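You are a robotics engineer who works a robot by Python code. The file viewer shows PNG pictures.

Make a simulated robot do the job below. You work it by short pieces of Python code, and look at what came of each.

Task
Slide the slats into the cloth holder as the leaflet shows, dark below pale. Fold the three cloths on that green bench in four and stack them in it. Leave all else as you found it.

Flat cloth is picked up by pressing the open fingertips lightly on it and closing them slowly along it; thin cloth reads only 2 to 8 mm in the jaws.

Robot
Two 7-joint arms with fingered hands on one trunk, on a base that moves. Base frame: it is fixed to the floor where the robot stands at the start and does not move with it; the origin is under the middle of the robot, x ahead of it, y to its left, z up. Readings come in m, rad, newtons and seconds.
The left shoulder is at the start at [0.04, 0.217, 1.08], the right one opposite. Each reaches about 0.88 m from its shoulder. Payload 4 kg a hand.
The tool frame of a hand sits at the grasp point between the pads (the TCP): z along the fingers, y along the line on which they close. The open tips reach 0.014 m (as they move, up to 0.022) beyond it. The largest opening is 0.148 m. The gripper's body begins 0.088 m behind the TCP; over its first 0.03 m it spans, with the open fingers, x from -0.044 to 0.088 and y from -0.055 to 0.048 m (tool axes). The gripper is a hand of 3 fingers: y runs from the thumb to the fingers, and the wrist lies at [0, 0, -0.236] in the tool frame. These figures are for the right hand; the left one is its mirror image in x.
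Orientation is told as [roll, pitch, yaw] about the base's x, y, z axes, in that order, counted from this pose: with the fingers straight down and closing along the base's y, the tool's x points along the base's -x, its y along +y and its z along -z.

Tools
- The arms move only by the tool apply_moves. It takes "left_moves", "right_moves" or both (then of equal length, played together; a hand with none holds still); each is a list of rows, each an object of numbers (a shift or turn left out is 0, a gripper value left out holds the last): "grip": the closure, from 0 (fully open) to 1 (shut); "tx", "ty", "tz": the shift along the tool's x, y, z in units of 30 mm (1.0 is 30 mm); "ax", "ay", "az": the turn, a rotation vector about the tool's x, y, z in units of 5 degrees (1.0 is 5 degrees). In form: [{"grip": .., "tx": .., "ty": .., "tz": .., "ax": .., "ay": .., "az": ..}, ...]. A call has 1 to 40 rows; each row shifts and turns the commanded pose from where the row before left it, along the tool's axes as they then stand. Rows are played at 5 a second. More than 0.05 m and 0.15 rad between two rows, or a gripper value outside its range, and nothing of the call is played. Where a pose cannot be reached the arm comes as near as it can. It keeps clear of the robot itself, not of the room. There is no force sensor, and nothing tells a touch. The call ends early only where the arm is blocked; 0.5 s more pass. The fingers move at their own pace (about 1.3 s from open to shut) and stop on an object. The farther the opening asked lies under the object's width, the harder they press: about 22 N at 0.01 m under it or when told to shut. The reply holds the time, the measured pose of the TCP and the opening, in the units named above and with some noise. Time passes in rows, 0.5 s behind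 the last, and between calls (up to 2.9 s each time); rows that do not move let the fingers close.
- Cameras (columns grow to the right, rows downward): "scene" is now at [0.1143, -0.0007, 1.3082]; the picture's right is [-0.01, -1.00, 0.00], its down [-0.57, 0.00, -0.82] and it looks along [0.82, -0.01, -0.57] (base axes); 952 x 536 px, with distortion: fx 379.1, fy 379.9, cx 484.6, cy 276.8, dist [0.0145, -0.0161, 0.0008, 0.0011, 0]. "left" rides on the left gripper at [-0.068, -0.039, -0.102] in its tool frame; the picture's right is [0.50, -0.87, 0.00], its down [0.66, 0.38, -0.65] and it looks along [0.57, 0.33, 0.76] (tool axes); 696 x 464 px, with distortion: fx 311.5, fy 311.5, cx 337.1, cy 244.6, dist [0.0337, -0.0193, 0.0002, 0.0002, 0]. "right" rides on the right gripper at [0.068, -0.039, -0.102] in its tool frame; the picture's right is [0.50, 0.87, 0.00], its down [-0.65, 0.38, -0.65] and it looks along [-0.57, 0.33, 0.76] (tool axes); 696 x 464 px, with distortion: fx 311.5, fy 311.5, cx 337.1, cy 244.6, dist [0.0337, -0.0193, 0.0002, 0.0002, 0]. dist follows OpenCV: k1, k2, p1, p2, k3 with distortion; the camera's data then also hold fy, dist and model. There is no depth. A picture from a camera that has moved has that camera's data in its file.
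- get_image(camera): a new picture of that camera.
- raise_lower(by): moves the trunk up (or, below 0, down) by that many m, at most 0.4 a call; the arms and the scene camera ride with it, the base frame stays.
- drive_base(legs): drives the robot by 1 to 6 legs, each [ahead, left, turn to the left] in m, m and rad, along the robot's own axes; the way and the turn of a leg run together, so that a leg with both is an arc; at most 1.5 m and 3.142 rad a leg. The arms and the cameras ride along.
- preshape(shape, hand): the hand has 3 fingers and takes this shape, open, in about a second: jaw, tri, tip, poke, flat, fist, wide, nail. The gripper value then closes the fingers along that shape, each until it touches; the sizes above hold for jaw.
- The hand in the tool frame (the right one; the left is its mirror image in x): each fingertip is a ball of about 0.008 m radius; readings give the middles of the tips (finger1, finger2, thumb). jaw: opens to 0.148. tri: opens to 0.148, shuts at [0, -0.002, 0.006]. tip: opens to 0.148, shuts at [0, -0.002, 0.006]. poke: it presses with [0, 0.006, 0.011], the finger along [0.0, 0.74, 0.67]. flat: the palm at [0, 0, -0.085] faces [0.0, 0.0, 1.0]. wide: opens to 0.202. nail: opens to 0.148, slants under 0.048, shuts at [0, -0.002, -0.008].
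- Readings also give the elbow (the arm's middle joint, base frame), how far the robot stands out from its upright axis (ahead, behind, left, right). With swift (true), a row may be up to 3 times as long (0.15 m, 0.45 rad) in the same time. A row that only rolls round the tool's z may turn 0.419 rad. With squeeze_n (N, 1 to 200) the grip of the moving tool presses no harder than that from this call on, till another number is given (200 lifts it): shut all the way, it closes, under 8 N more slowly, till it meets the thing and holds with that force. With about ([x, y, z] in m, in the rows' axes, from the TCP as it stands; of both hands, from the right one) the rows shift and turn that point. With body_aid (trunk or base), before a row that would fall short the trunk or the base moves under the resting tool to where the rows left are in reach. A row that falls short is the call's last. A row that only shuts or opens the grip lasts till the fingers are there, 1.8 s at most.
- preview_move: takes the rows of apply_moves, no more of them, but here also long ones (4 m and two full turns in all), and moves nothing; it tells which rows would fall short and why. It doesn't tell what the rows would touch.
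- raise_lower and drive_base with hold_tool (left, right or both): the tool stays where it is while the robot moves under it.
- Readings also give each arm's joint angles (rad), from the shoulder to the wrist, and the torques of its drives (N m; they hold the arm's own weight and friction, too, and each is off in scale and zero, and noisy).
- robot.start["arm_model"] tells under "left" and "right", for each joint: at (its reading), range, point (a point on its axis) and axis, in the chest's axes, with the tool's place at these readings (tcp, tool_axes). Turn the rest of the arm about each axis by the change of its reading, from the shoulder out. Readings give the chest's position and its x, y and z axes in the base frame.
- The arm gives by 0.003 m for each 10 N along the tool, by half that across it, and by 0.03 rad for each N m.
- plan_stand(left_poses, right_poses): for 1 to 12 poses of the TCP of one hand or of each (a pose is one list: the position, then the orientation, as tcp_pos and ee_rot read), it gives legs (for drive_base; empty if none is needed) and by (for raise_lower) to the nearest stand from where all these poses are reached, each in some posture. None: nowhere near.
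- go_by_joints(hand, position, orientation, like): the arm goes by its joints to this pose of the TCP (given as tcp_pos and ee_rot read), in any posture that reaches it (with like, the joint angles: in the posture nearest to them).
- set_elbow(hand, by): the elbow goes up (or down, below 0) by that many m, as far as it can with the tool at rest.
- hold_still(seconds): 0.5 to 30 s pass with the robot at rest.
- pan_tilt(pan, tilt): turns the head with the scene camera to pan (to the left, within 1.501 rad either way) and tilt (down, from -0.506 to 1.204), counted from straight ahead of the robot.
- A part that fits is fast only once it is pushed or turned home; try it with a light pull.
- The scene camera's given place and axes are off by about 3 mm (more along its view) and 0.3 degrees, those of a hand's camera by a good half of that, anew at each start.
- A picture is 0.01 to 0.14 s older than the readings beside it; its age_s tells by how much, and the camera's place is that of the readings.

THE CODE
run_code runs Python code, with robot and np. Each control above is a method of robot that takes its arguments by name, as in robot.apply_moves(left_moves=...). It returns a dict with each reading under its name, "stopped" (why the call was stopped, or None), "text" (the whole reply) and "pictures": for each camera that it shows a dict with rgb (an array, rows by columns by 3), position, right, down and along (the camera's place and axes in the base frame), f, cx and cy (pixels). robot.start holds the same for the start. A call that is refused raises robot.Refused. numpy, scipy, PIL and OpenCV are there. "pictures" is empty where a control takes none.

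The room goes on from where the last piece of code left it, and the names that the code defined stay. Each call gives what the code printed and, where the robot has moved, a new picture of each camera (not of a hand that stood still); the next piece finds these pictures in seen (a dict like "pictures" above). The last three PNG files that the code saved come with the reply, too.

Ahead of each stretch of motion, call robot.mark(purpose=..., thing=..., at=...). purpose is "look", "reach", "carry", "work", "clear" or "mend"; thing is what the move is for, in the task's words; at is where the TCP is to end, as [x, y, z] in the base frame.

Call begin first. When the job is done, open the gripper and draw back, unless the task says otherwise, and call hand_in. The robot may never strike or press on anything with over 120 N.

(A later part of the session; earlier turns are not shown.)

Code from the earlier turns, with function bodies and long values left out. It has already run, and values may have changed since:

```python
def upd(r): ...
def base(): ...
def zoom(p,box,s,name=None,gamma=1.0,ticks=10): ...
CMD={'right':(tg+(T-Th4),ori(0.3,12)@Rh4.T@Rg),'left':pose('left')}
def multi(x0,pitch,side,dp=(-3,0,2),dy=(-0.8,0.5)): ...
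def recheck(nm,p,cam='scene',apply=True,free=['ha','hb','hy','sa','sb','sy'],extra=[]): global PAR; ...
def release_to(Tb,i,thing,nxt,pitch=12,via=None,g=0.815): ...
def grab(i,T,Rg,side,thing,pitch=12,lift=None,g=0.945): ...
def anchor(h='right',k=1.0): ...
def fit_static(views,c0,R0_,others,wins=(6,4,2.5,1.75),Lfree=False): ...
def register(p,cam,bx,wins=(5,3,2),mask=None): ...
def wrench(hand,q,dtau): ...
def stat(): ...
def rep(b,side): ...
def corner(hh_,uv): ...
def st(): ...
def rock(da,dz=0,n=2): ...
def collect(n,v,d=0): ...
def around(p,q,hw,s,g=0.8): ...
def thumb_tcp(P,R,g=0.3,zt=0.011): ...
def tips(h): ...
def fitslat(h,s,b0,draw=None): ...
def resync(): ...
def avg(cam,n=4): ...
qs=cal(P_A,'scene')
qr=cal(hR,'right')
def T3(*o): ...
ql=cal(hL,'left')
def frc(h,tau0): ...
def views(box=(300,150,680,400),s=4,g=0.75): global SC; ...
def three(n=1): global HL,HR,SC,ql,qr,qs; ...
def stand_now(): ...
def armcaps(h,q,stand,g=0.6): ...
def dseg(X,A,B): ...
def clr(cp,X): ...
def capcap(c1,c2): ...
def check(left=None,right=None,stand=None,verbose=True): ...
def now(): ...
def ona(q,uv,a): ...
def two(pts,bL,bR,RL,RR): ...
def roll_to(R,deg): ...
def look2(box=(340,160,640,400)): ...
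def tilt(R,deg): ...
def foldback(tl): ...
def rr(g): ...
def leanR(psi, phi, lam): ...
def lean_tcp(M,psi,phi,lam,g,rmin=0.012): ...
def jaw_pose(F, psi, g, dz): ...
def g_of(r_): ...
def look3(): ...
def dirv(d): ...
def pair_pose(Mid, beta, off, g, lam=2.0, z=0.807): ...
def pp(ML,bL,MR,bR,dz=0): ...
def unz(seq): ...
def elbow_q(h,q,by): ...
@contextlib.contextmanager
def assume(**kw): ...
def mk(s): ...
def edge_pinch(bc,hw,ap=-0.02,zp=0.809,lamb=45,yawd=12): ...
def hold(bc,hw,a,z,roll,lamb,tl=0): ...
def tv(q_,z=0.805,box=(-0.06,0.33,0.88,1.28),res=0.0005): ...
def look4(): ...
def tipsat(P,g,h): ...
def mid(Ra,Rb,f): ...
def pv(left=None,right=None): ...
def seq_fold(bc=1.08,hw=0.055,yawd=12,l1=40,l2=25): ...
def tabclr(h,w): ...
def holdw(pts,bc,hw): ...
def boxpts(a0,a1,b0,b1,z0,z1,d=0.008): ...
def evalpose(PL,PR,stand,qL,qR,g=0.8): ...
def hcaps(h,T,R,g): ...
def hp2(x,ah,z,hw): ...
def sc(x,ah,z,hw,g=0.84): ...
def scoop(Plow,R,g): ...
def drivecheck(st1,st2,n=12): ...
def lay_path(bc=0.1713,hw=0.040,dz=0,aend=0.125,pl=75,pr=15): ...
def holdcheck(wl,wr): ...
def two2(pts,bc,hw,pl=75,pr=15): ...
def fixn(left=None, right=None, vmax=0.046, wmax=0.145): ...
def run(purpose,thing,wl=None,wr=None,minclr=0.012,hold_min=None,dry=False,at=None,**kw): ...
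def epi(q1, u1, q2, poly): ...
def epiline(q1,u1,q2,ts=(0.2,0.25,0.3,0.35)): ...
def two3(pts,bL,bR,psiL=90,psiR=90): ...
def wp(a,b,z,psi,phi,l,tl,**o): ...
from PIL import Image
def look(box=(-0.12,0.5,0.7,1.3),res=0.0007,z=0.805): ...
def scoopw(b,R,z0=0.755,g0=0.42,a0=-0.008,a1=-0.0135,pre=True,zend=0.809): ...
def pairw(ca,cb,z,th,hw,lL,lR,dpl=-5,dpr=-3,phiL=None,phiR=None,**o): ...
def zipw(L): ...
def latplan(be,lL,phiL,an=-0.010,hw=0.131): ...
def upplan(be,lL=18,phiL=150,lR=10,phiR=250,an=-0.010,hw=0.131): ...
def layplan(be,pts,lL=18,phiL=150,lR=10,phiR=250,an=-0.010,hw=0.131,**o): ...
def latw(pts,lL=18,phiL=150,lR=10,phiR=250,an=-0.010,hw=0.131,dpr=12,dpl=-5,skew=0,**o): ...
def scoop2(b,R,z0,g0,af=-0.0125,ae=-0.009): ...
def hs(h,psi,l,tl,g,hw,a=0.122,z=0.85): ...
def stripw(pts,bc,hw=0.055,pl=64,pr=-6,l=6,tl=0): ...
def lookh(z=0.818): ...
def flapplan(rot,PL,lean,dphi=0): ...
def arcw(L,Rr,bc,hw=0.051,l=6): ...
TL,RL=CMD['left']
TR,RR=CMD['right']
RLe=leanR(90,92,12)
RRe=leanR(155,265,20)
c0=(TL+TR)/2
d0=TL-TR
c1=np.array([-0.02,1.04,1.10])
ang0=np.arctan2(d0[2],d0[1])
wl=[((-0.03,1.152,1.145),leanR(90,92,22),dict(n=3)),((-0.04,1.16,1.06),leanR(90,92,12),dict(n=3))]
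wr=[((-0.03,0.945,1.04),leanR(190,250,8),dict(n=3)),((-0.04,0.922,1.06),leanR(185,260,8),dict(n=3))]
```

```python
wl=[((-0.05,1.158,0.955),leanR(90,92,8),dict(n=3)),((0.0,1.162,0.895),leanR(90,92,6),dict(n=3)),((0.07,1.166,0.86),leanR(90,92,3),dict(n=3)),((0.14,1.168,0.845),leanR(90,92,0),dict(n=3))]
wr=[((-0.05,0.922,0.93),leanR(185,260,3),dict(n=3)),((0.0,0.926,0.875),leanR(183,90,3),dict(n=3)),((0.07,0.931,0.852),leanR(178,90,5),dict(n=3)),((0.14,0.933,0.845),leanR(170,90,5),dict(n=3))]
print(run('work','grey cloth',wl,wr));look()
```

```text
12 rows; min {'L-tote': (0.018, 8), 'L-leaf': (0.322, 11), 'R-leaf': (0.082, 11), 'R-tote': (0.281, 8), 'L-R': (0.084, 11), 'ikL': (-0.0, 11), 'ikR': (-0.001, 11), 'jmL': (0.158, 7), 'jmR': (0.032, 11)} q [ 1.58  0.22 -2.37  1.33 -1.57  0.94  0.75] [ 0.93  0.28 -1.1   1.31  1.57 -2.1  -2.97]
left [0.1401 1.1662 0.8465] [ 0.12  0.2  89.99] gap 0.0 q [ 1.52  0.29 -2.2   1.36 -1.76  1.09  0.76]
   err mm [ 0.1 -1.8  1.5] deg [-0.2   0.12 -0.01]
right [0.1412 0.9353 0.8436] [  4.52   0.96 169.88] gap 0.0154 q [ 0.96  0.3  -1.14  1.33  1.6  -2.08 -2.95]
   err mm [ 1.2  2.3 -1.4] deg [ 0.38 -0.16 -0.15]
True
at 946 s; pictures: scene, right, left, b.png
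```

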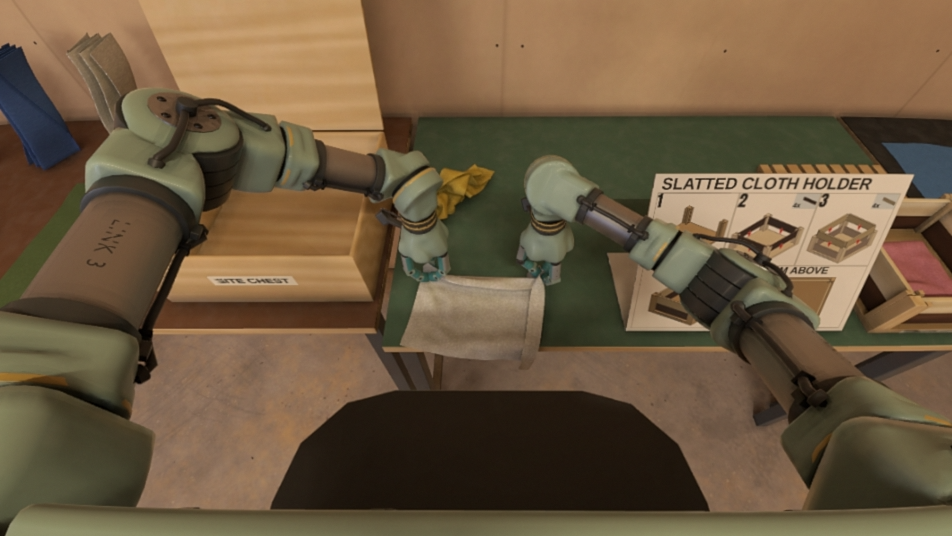

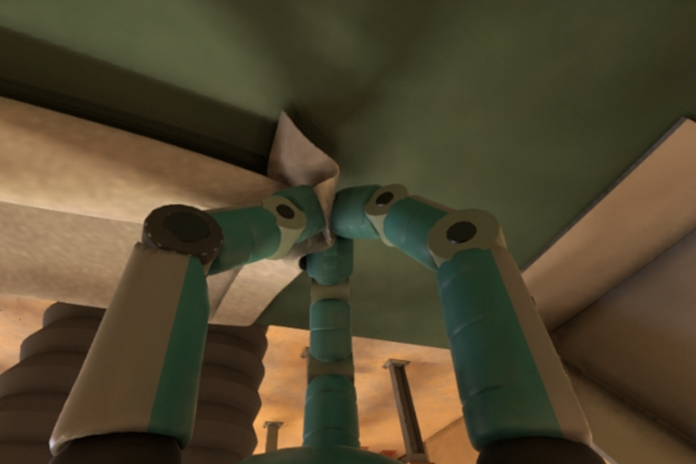

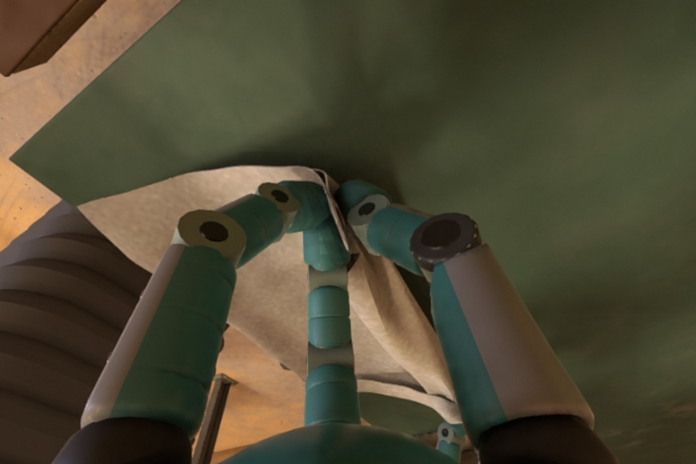

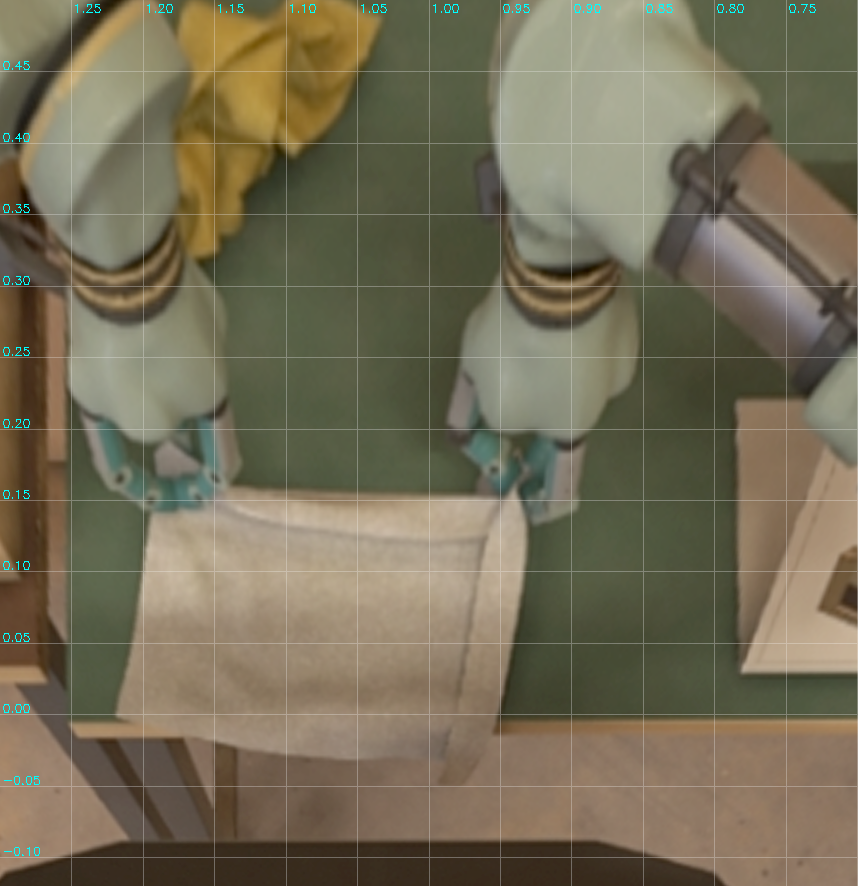

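```python
Rs=leanR(62,110,8);Rl=leanR(69,99,50)
wl=[((0.14,1.168,0.848),None,dict(n=3,g=0.6)),((0.125,1.17,0.89),leanR(80,92,0),dict(n=2)),(scoop((0.06,1.19,0.83),Rs,0.9),Rs,dict(n=4,g=0.9)),(scoop((0.05,1.192,0.807),Rs,0.9),Rs,dict(n=2)),(scoop((0.026,1.188,0.807),Rs,0.9),Rs,dict(n=3)),
    (scoop((0.026,1.188,0.83),Rs,0.9),Rs,dict(n=3)),((-0.04,1.185,0.86),leanR(65,100,28),dict(n=3,g=0.6)),(scoop((-0.068,1.20,0.772),Rl,0.48),Rl,dict(n=4,g=0.48))]
wr=[(None,None,dict(n=3)),(None,None,dict(n=2)),(None,None,dict(n=4)),((0.145,0.932,0.843),leanR(165,90,3),dict(n=2)),((0.162,0.925,0.838),leanR(158,90,0),dict(n=3)),
    ((0.162,0.925,0.842),leanR(158,90,0),dict(n=3,g=0.5)),((0.15,0.92,0.90),leanR(150,270,3),dict(n=3)),((0.06,0.92,0.92),leanR(130,260,15),dict(n=4))]
print(run('work','grey cloth',wl,wr));look()
```

```text
24 rows; min {'L-tote': (0.019, 0), 'L-leaf': (0.322, 1), 'R-leaf': (0.059, 13), 'R-tote': (0.284, 0), 'L-R': (0.084, 1), 'ikL': (-0.0, 0), 'ikR': (-0.0, 0), 'jmL': (0.277, 13), 'jmR': (0.032, 0)} q [ 1.13  0.91 -2.21  1.92 -2.28 -0.04  1.01] [ 0.85  0.63 -1.    1.9   1.77 -1.92 -2.17]
left [-0.0629  1.1735  0.8121] [-30.54  41.73  57.49] gap 0.0762 q [ 1.14  0.91 -2.2   1.93 -2.12 -0.03  0.84]
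   err mm [ 1.1 -1.5  0.7] deg [-0.04  0.25  0.26]
right [0.0606 0.9208 0.9186] [-11.56  -9.46 130.98] gap 0.0737 q [ 0.86  0.64 -1.    1.91  1.78 -1.93 -2.16]
   err mm [ 0.6  0.8 -1.4] deg [-0.11 -0.05  0.01]
True
at 952 s; pictures: scene, right, left, b.png
```

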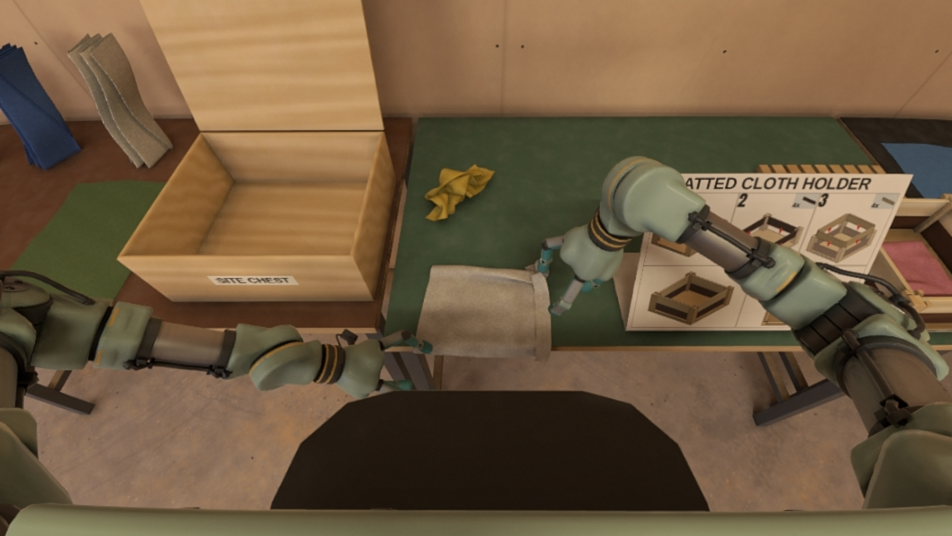

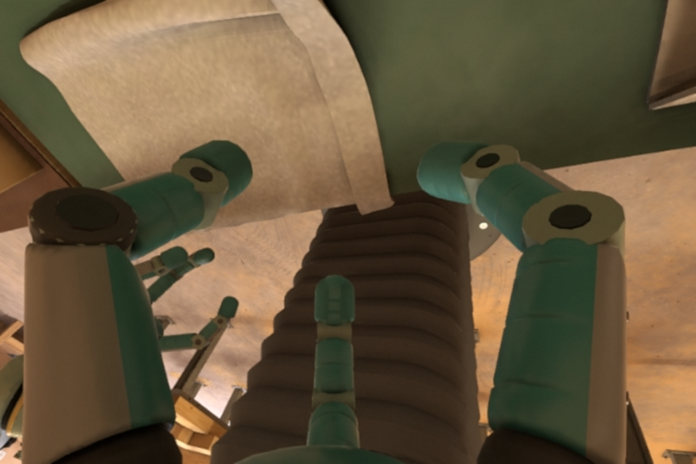

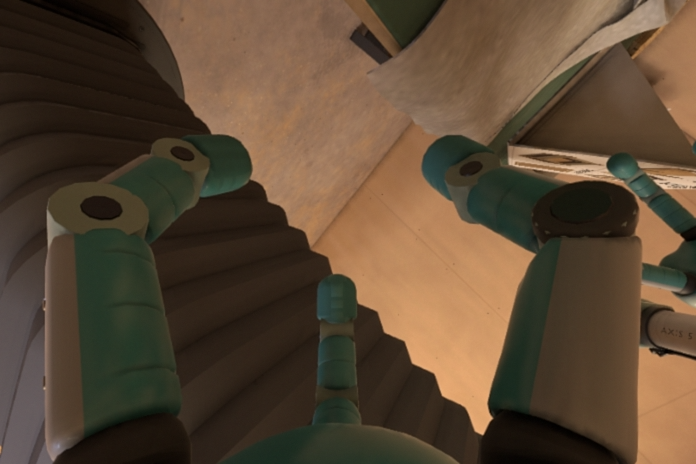

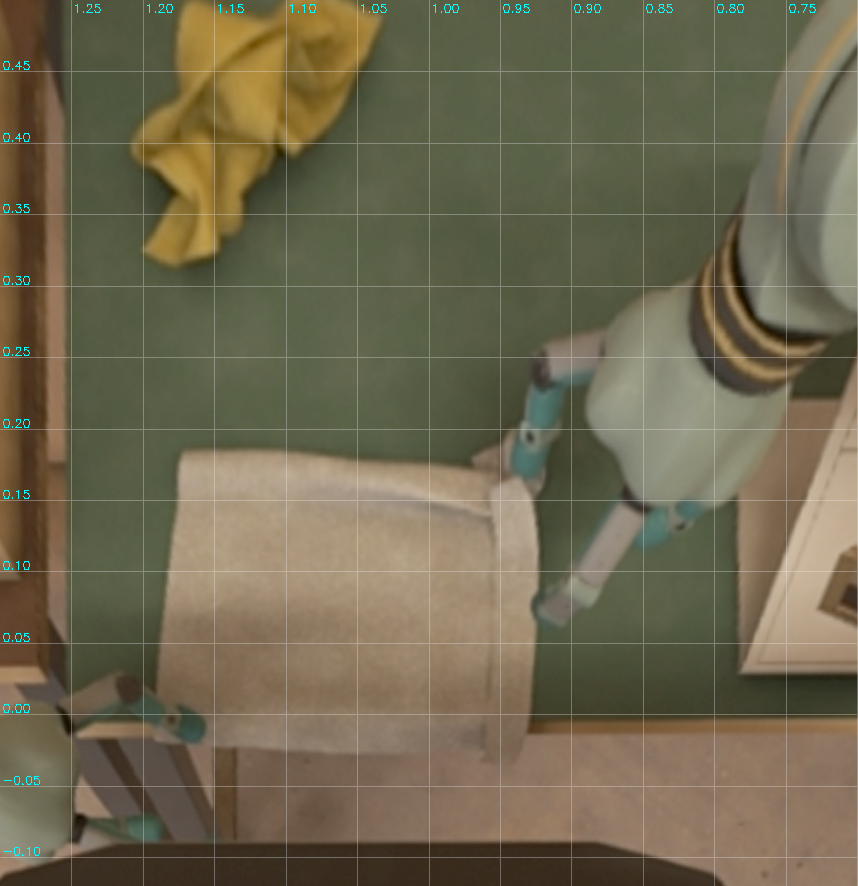

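```python
S8=avg('scene',8);R8=avg('right',8);L8=avg('left',8)
a1=zoom(S8,(510,325,570,370),12,gamma=0.7);a2=zoom(R8,(330,170,410,230),9,gamma=0.6)
Image.fromarray(np.hstack([a1,a2])).save('a.png')
zoom(L8,(350,20,560,170),6,'b.png',gamma=0.6,ticks=20)
print('B',T3((qs,(535,361)),(qr,(361,214))),'fold',T3((qs,(547,358)),(qr,(394,205))))
print('C',T3((qs,(414,352)),(ql,(367,75))))
```

```text
B (array([-0.0255,  0.9615,  0.7847]), [array([-1.1, -0.6]), array([2.5, 0.6])]) fold (array([-0.0203,  0.9338,  0.7826]), [array([0.9, 0.4]), array([-2.1, -0.4])])
C (array([-0.0134,  1.1918,  0.7948]), [array([-0.,  0.]), array([ 0.1, -0. ])])
at 952 s; pictures: a.png, b.png
```

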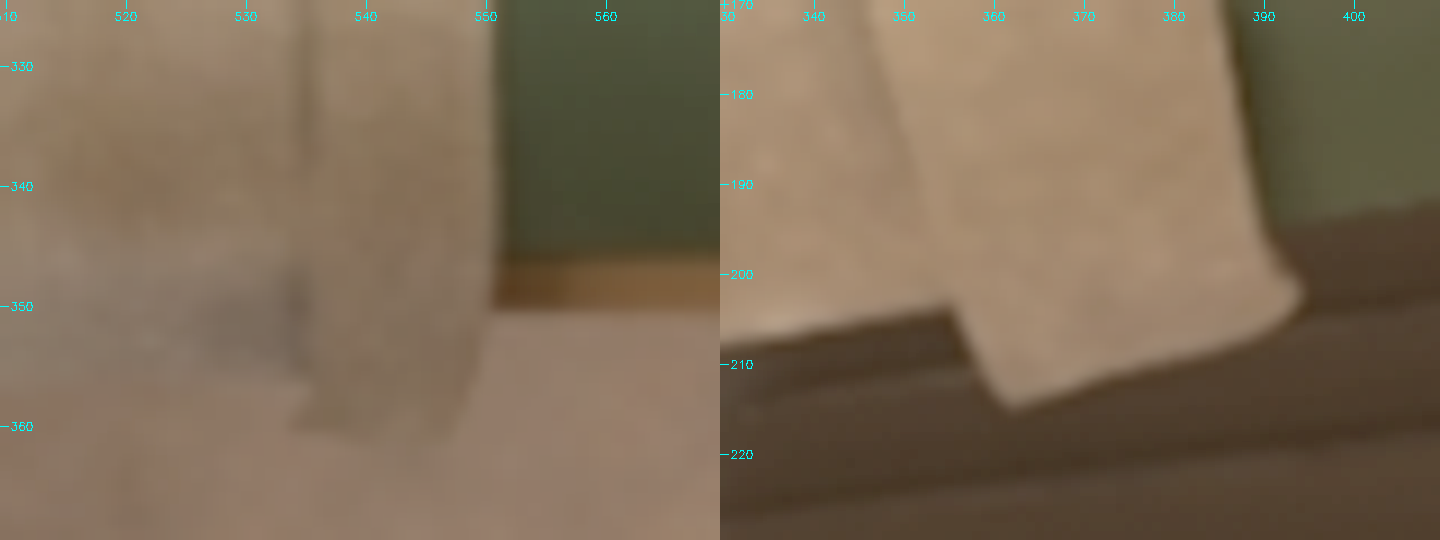

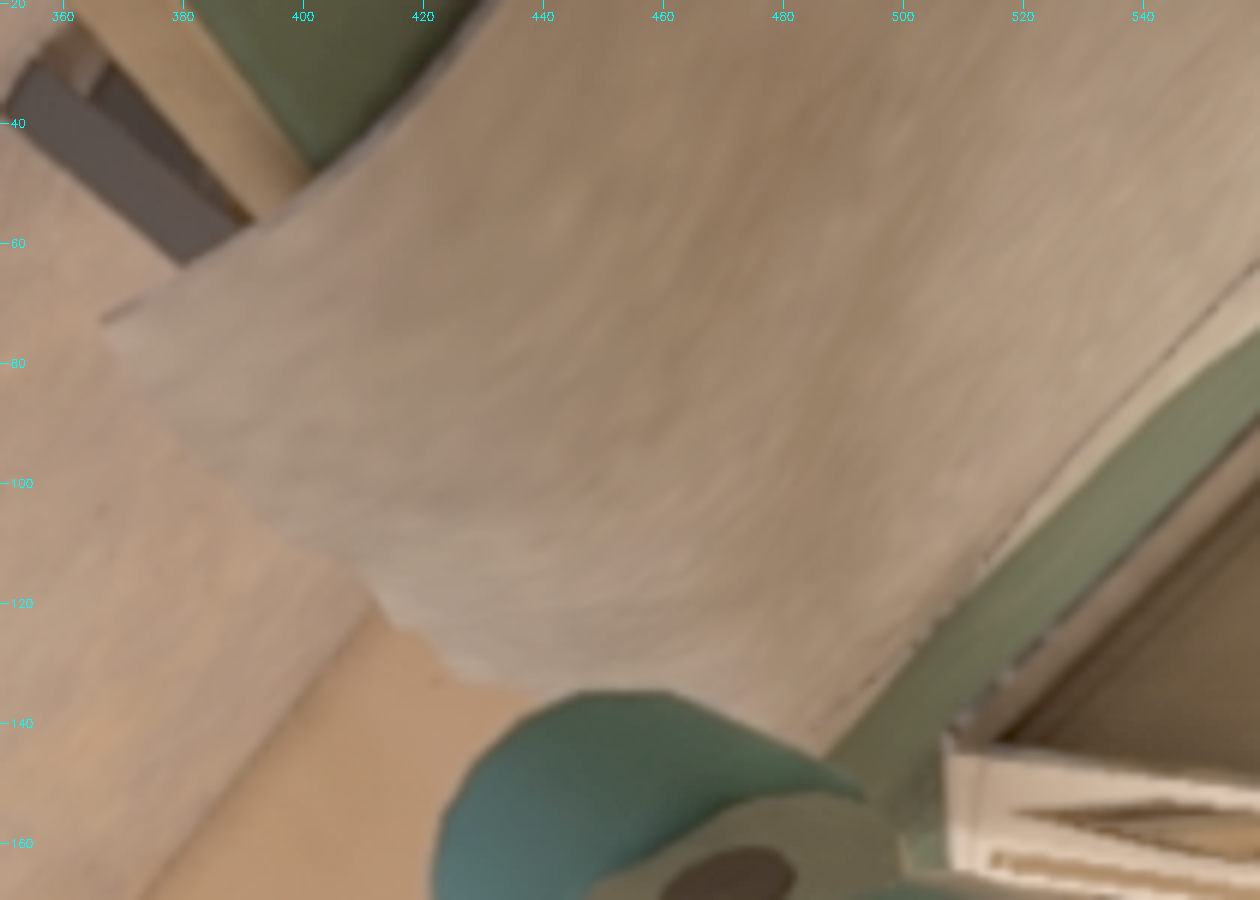

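```python
Rl=leanR(69,99,50);Rr=leanR(110,260,30)
b_=1.176
wl=[(scoop((-0.03,b_+0.004,0.757),Rl,0.36),Rl,dict(n=3,g=0.36)),(scoop((-0.007,b_,0.755),Rl,0.36),Rl,dict(n=2)),(scoop((-0.007,b_,0.743),Rl,0.36),Rl,dict(n=2)),(scoop((-0.019,b_,0.743),Rl,0.36),Rl,dict(n=2)),(scoop((-0.019,b_,0.756),Rl,0.36),Rl,dict(n=2)),
    (scoop((-0.013,b_,0.776),Rl,0.46),Rl,dict(n=2,g=0.46)),(scoop((-0.013,b_,0.798),Rl,0.68),Rl,dict(n=2,g=0.68)),(scoop((-0.0105,b_,0.811),Rl,1.0),Rl,dict(n=4,g=1.0)),(None,None,dict(n=1))]
wr=[(scoop((0.02,0.952,0.83),Rr,0.5),Rr,dict(n=3))]+[(None,None,dict(n=w[2]['n'])) for w in wl[1:]]
print(tabclr('left',wl));print(tipsat((wl[2][0],Rl),0.36,'left').round(3))
print(run('reach','grey cloth',wl,wr));look(box=(-0.08,0.25,0.85,1.25),res=0.0005)
```

```text
[ 0.015  0.013  0.012  0.011 -0.001 -0.001 -0.002 -0.002 -0.002  0.004  0.011  0.008  0.005  0.005  0.005  0.004  0.004  0.005  0.006  0.006]
[[-0.046  1.116  0.807]
 [-0.007  1.176  0.743]
 [ 0.049  1.131  0.807]]
21 rows; min {'L-tote': (0.027, 5), 'L-leaf': (0.33, 7), 'R-leaf': (0.063, 0), 'R-tote': (0.271, 3), 'L-R': (0.092, 5), 'ikL': (-0.0, 13), 'ikR': (-0.0, 4), 'jmL': (0.091, 19), 'jmR': (0.604, 2)} q [ 1.37  0.74 -2.47  1.8  -2.06 -0.26  1.09] [ 0.55  0.56 -0.87  1.91  1.49 -1.59 -2.08]
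left [-0.0088  1.1744  0.8219] [-30.52  41.69  57.36] gap 0.0 q [ 1.37  0.76 -2.46  1.81 -2.09 -0.24  1.1 ]
   err mm [ 1.6 -1.1  0.9] deg [-0.    0.24  0.11]
right [0.0268 0.9899 0.8551] [-16.12 -25.46 113.74] gap 0.0737 q [ 0.54  0.56 -0.86  1.92  1.48 -1.6  -2.07]
   err mm [ 0.5  2.4 -2.6] deg [-0.18 -0.09  0.04]
True
at 958 s; pictures: scene, right, left, b.png
```

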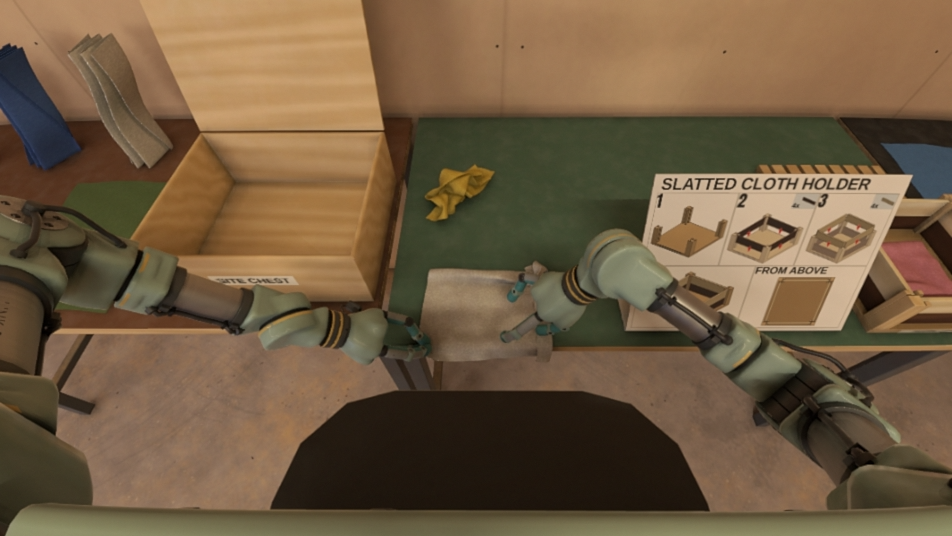

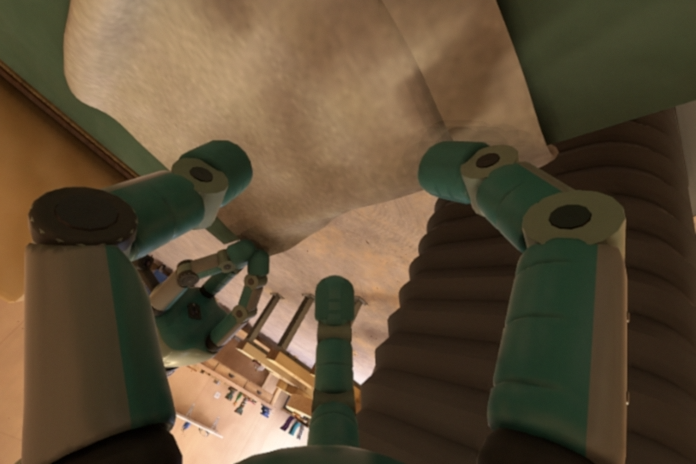

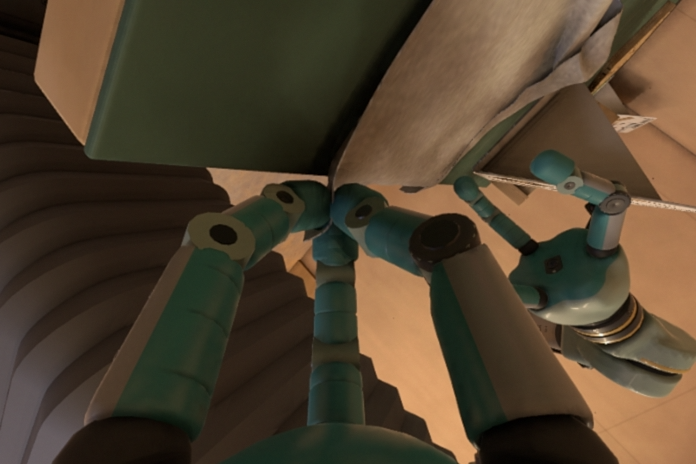

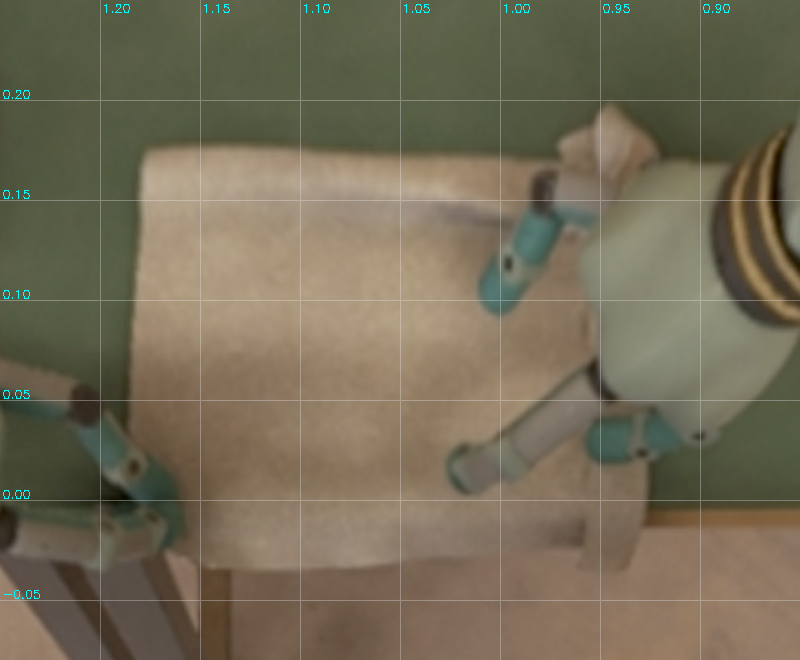

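```python
wr=[(scoop((0.016,0.949,0.8105),Rr,0.5),Rr,dict(n=2)),(scoop((0.016,0.892,0.810),Rr,0.5),Rr,dict(n=7))]
print(run('work','grey cloth',None,wr));look(box=(-0.08,0.25,0.85,1.25),res=0.0005);print(tips('right'))
```

```text
9 rows; min {'L-tote': (0.031, 0), 'L-leaf': (0.375, 0), 'R-leaf': (0.02, 8), 'R-tote': (0.273, 0), 'L-R': (0.131, 0), 'ikL': (0.0, 0), 'ikR': (-0.0, 1), 'jmL': (0.109, 0), 'jmR': (0.622, 0)} q [ 1.37  0.76 -2.46  1.81 -2.09 -0.24  1.1 ] [ 0.46  0.67 -0.79  1.88  1.53 -1.51 -2.26]
right [0.023  0.927  0.8348] [-16.08 -25.53 113.77] gap 0.0733 q [ 0.46  0.67 -0.79  1.89  1.52 -1.51 -2.26]
   err mm [ 0.8 -0.5 -2.9] deg [-0.13 -0.04  0.09]
True
[[ 0.0173  0.8923  0.8069]
 [-0.0108  0.9557  0.8411]
 [ 0.0651  0.9419  0.8409]]
at 961 s; pictures: scene, right, b.png
```

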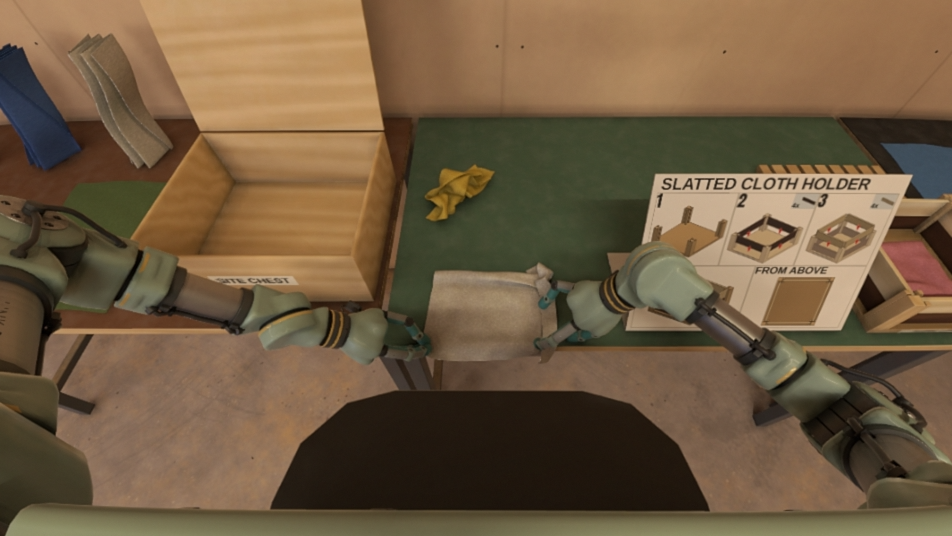

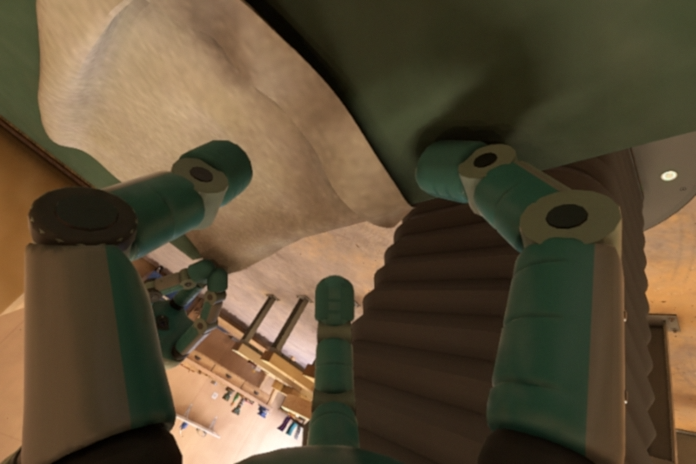

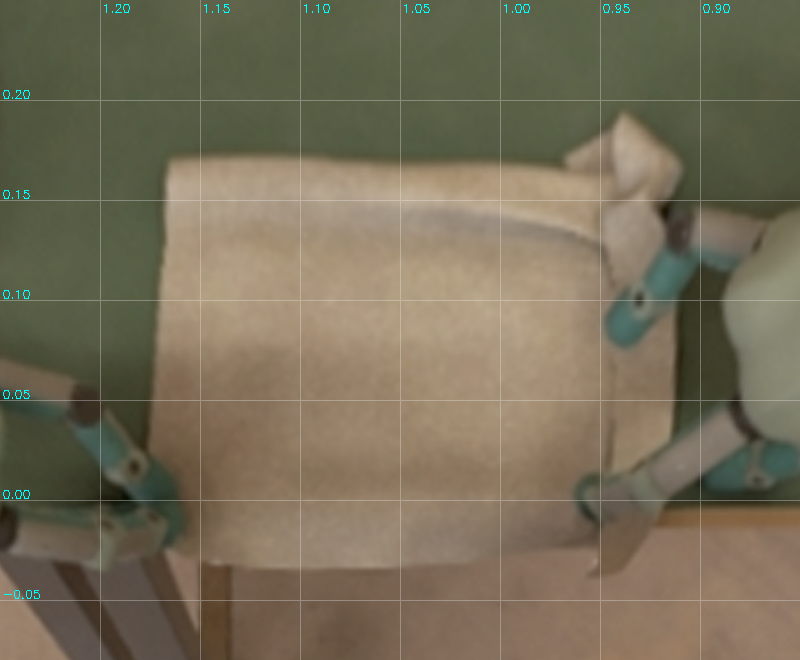

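```python
Rr=leanR(100,250,50)
wr=[(scoop((0.005,0.892,0.825),leanR(108,258,33),0.5),leanR(108,258,33),dict(n=2)),(scoop((-0.05,0.905,0.81),leanR(104,254,42),0.5),leanR(104,254,42),dict(n=2)),(scoop((-0.07,0.925,0.772),Rr,0.5),Rr,dict(n=3))]
print(tabclr('right',wr));print(run('mend','grey cloth',None,wr))
S8=avg('scene',8);R8=avg('right',8);L8=avg('left',8)
zoom(S8,(510,320,580,375),12,'a.png',gamma=0.7);zoom(L8,(270,130,480,270),5,'b.png',gamma=0.6,ticks=20)
```

```text
[0.008 0.016 0.02  0.043 0.036 0.027 0.021]
7 rows; min {'L-tote': (0.031, 0), 'L-leaf': (0.374, 0), 'R-leaf': (0.02, 0), 'R-tote': (0.333, 0), 'L-R': (0.178, 6), 'ikL': (0.0, 0), 'ikR': (-0.0, 0), 'jmL': (0.109, 0), 'jmR': (0.424, 6)} q [ 1.37  0.76 -2.46  1.81 -2.09 -0.24  1.1 ] [-0.04  0.71 -0.57  2.01  1.35 -0.96 -2.58]
right [-0.0625  0.9477  0.8079] [-30.62 -41.47 111.74] gap 0.0737 q [-0.04  0.71 -0.58  2.02  1.33 -0.95 -2.56]
   err mm [-0.9 -0.1 -2.4] deg [-0.13  0.09 -0.08]
True
at 963 s; pictures: scene, right, a.png, b.png
```

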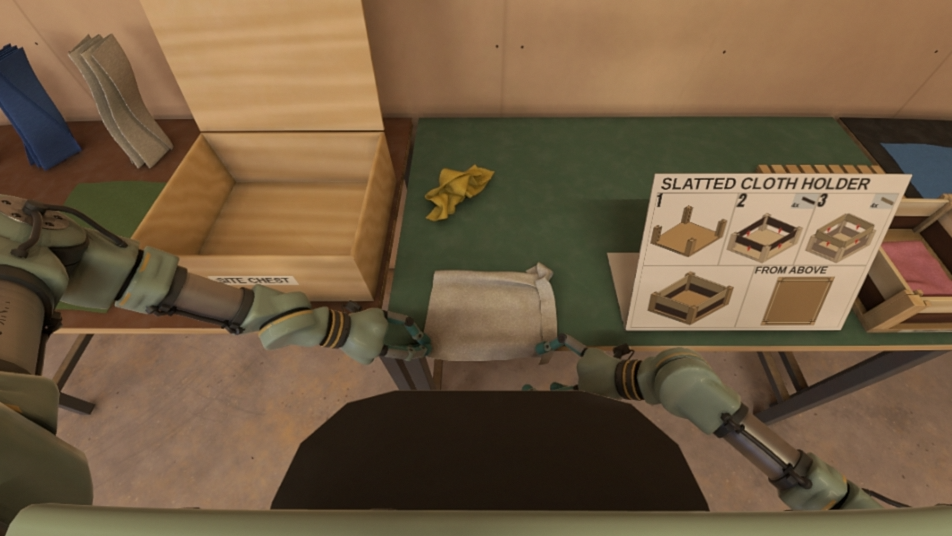

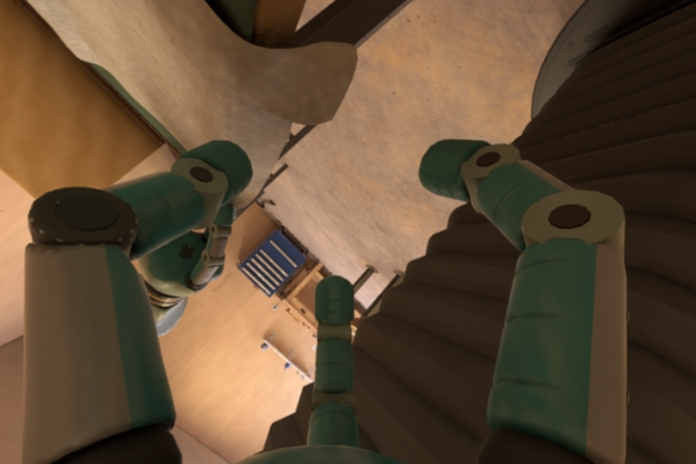

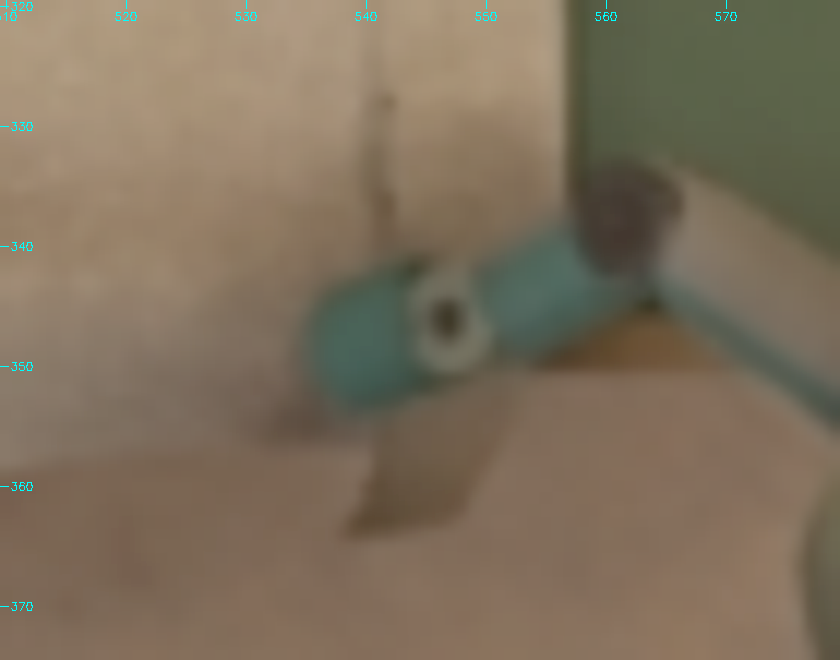

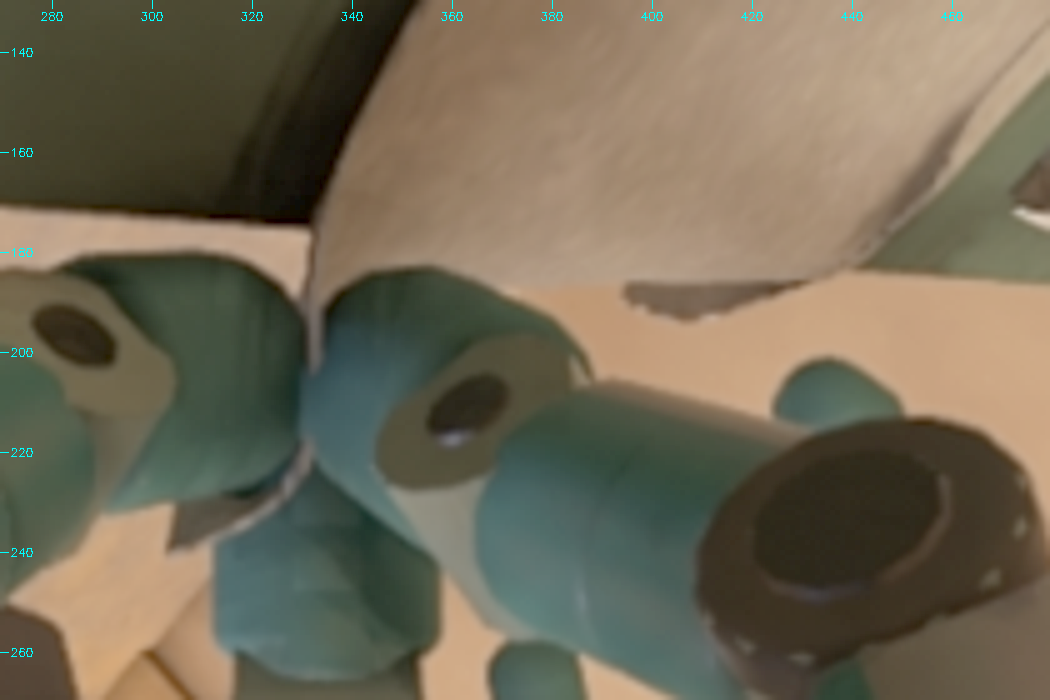

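```python
zoom(R8,(220,10,400,200),5.5,'a.png',gamma=0.55,ticks=20)
print(T3((qs,(538,364.5)),(qr,(332,120))),T3((qs,(538,364.5)),(qr,(357,45))),T3((qs,(548,362.5)),(qr,(357,45))))
epiline(qs,(538,364.5),qr,ts=(0.74,0.75,0.76,0.77,0.78,0.79));epiline(qs,(548,362.5),qr,ts=(0.75,0.76,0.77,0.78,0.79));epiline(qs,(536,356.5),qr,ts=(0.74,0.75,0.76,0.77,0.78))
epiline(qs,(538,364.5),ql,ts=(0.74,0.76,0.78));epiline(qs,(548,362.5),ql,ts=(0.74,0.76,0.78))
```

```text
(array([-0.0304,  0.9524,  0.775 ]), [array([0. , 0.1]), array([-0.6, -0.3])]) (array([-0.0173,  0.9484,  0.7459]), [array([-0.1, -0.8]), array([3.5, 2.2])]) (array([-0.0194,  0.9303,  0.7605]), [array([-0.1, -0.5]), array([2.3, 1.4])])
   (538, 364.5) 0.74 [-0.038  0.955  0.796] [308.2 167.2]
   (538, 364.5) 0.75 [-0.034  0.954  0.786] [318.4 145.6]
   (538, 364.5) 0.76 [-0.031  0.953  0.777] [328.7 124. ]
   (538, 364.5) 0.77 [-0.027  0.951  0.768] [338.9 102.3]
   (538, 364.5) 0.78 [-0.024  0.95   0.759] [349.2  80.6]
   (538, 364.5) 0.79 [-0.02   0.949  0.749] [359.5  58.8]
   (548, 362.5) 0.75 [-0.032  0.935  0.79 ] [321.8 132.3]
   (548, 362.5) 0.76 [-0.028  0.934  0.781] [333.8 106.7]
   (548, 362.5) 0.77 [-0.025  0.932  0.772] [346.   80.8]
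   (548, 362.5) 0.78 [-0.021  0.931  0.763] [358.3  54.8]
   (548, 362.5) 0.79 [-0.018  0.929  0.753] [370.6  28.5]
   (536, 356.5) 0.74 [-0.024  0.959  0.801] [275.  150.8]
   (536, 356.5) 0.75 [-0.02   0.957  0.791] [285.  128.7]
   (536, 356.5) 0.76 [-0.017  0.956  0.782] [294.9 106.6]
   (536, 356.5) 0.77 [-0.013  0.955  0.773] [304.8  84.3]
   (536, 356.5) 0.78 [-0.009  0.954  0.764] [314.7  62. ]
   (538, 364.5) 0.74 [-0.038  0.955  0.796] [400.5 208.1]
   (538, 364.5) 0.76 [-0.031  0.953  0.777] [393.6 191.5]
   (538, 364.5) 0.78 [-0.024  0.95   0.759] [386.8 175.3]
   (548, 362.5) 0.74 [-0.036  0.937  0.799] [409.3 208. ]
   (548, 362.5) 0.76 [-0.028  0.934  0.781] [402.8 192.1]
   (548, 362.5) 0.78 [-0.021  0.931  0.763] [396.4 176.6]
at 963 s; pictures: a.png
```

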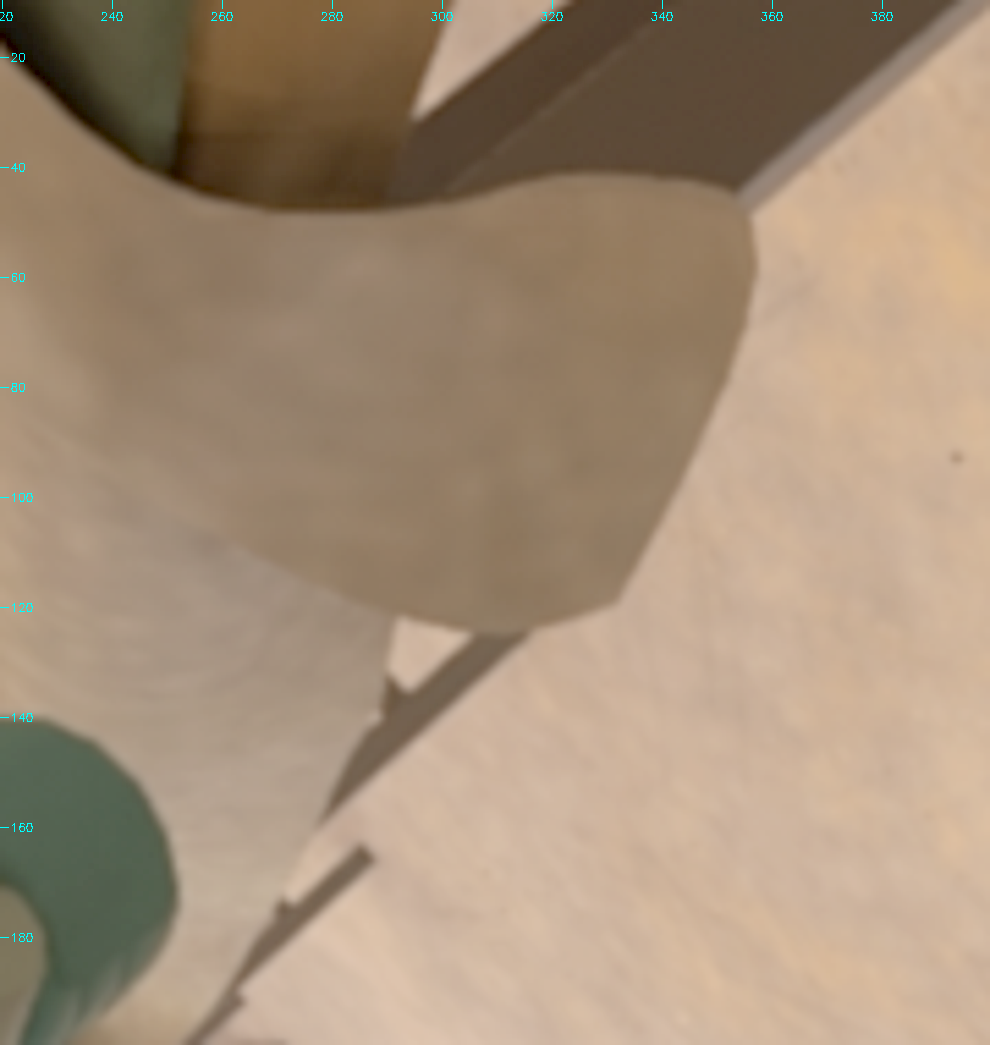

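```python
for phi in(195,205,215,225):
    R_=leanR(phi-150,phi,54);w=[(scoop((-0.045,0.965,0.77),R_,0.45),R_,dict(n=3,g=0.45))]+scoop2(0.975,R_,0.77,0.45,af=-0.0125,ae=-0.011)[1:];fixn(None,w);o=check(None,w,verbose=False);print(phi,len(o),o.min(0).round(3),tabclr('right',w).min())
```

```text
195 18 [ 0.031  0.374  0.07   0.258  0.117  0.    -0.     0.107  0.272] 0.004
205 17 [ 0.031  0.374  0.07   0.257  0.112  0.    -0.     0.107  0.381] 0.004
215 16 [ 0.031  0.374  0.069  0.258  0.108  0.    -0.     0.107  0.398] 0.004
225 15 [ 0.031  0.374  0.067  0.261  0.107  0.    -0.     0.107  0.436] 0.004
at 963 s; pictures: none, as the robot has not moved
```

```python
R_=leanR(60,210,54);wr=[(scoop((-0.05,0.962,0.768),R_,0.45),R_,dict(n=3,g=0.45))]+scoop2(0.975,R_,0.768,0.45,af=-0.012,ae=-0.0105)[1:]
for w in wr: w[0] is not None and w[0].__setitem__(2,w[0][2]+0.002)
print(run('reach','grey cloth',None,wr));look(box=(-0.08,0.25,0.85,1.25),res=0.0005)
```

```text
16 rows; min {'L-tote': (0.031, 0), 'L-leaf': (0.374, 0), 'R-leaf': (0.071, 0), 'R-tote': (0.257, 6), 'L-R': (0.11, 6), 'ikL': (0.0, 0), 'ikR': (-0.0, 8), 'jmL': (0.107, 0), 'jmR': (0.382, 10)} q [ 1.37  0.75 -2.46  1.81 -2.09 -0.24  1.1 ] [-0.3   0.15 -0.3   2.13  0.52 -1.02 -2.06]
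right [-0.0112  0.9744  0.823 ] [-34.45 -44.38  74.42] gap 0.0001 q [-0.31  0.14 -0.28  2.14  0.53 -1.03 -2.07]
   err mm [-0.5 -0.5 -1. ] deg [-0.07  0.09 -0.  ]
True
at 968 s; pictures: scene, right, b.png
```

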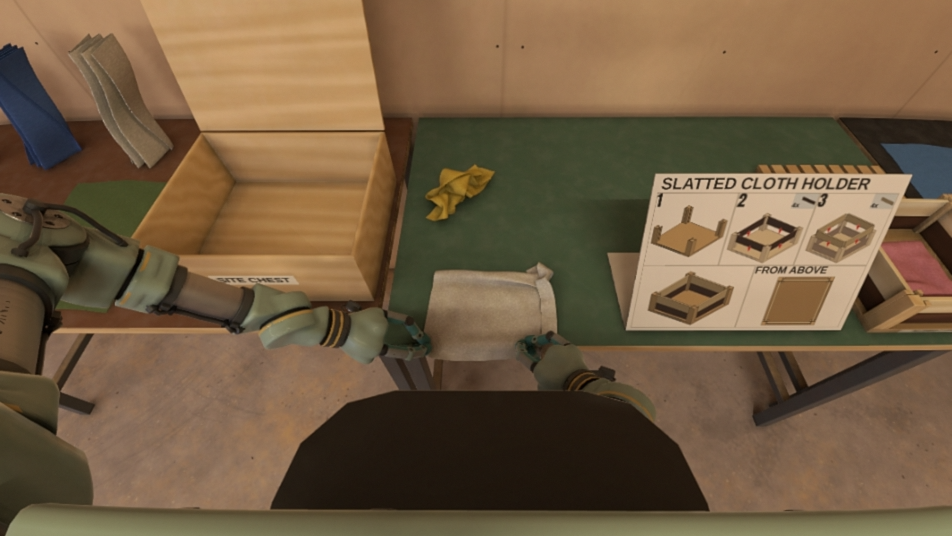

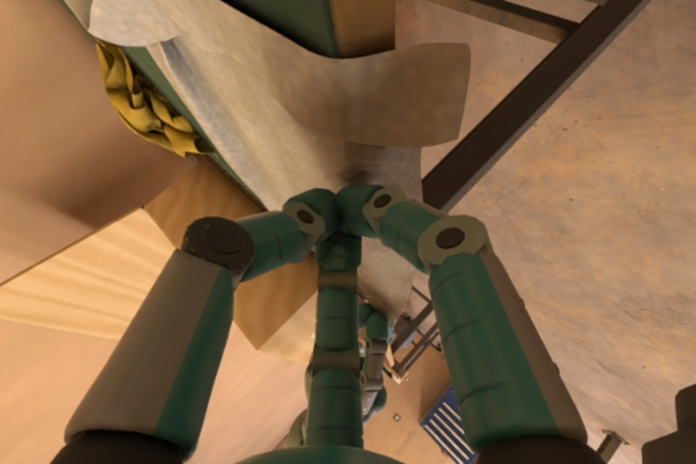

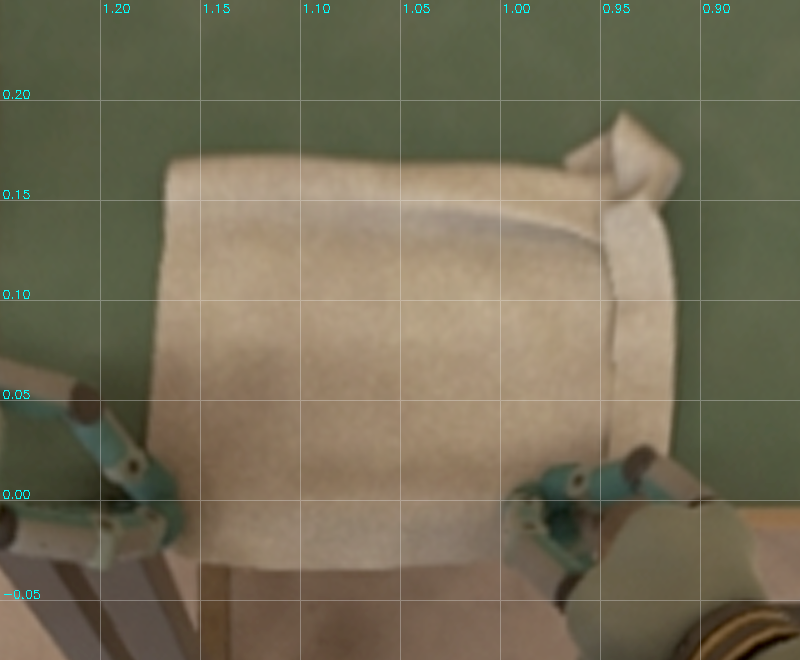

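```python
wl=[((-0.025,1.17,0.87),leanR(69,99,42),dict(n=2)),((-0.01,1.16,0.96),leanR(75,100,25),dict(n=3)),((0.04,1.14,1.06),leanR(85,100,15),dict(n=3)),((0.07,1.13,1.13),leanR(90,100,12),dict(n=3))]
wr=[((-0.025,0.972,0.87),leanR(58,212,48),dict(n=2)),((-0.01,0.963,0.96),leanR(52,220,36),dict(n=3)),((0.04,0.944,1.06),leanR(45,225,25),dict(n=3)),((0.07,0.934,1.13),leanR(40,230,20),dict(n=3))]
if run('work','grey cloth',wl,wr):
    upd(robot.hold_still(seconds=1.5));three(3)
    zoom(SC,(380,140,680,360),4,'a.png',gamma=0.7,ticks=20)
```

```text
11 rows; min {'L-tote': (0.039, 0), 'L-leaf': (0.345, 10), 'R-leaf': (0.128, 0), 'R-tote': (0.306, 0), 'L-R': (0.103, 10), 'ikL': (-0.0, 2), 'ikR': (-0.0, 7), 'jmL': (0.152, 0), 'jmR': (0.044, 4)} q [ 2.09  0.49 -2.06  1.86 -1.47  1.23  0.83] [ 1.16  0.52 -0.73  2.07  2.38 -2.57  0.05]
left [0.0699 1.1284 1.1321] [-2.19 11.85 89.75] gap 0.0 q [ 2.08  0.51 -2.02  1.89 -1.51  1.26  0.86]
   err mm [-0.1 -1.6  2.1] deg [-0.04 -0.07 -0.02]
right [0.0708 0.9357 1.1279] [  3.79 -19.93  38.98] gap 0.0001 q [ 1.23  0.58 -0.83  2.1   2.28 -2.38 -0.04]
   err mm [ 0.8  1.7 -2.1] deg [ 0.28 -0.09 -0.33]
at 978 s; pictures: scene, right, left, a.png
```

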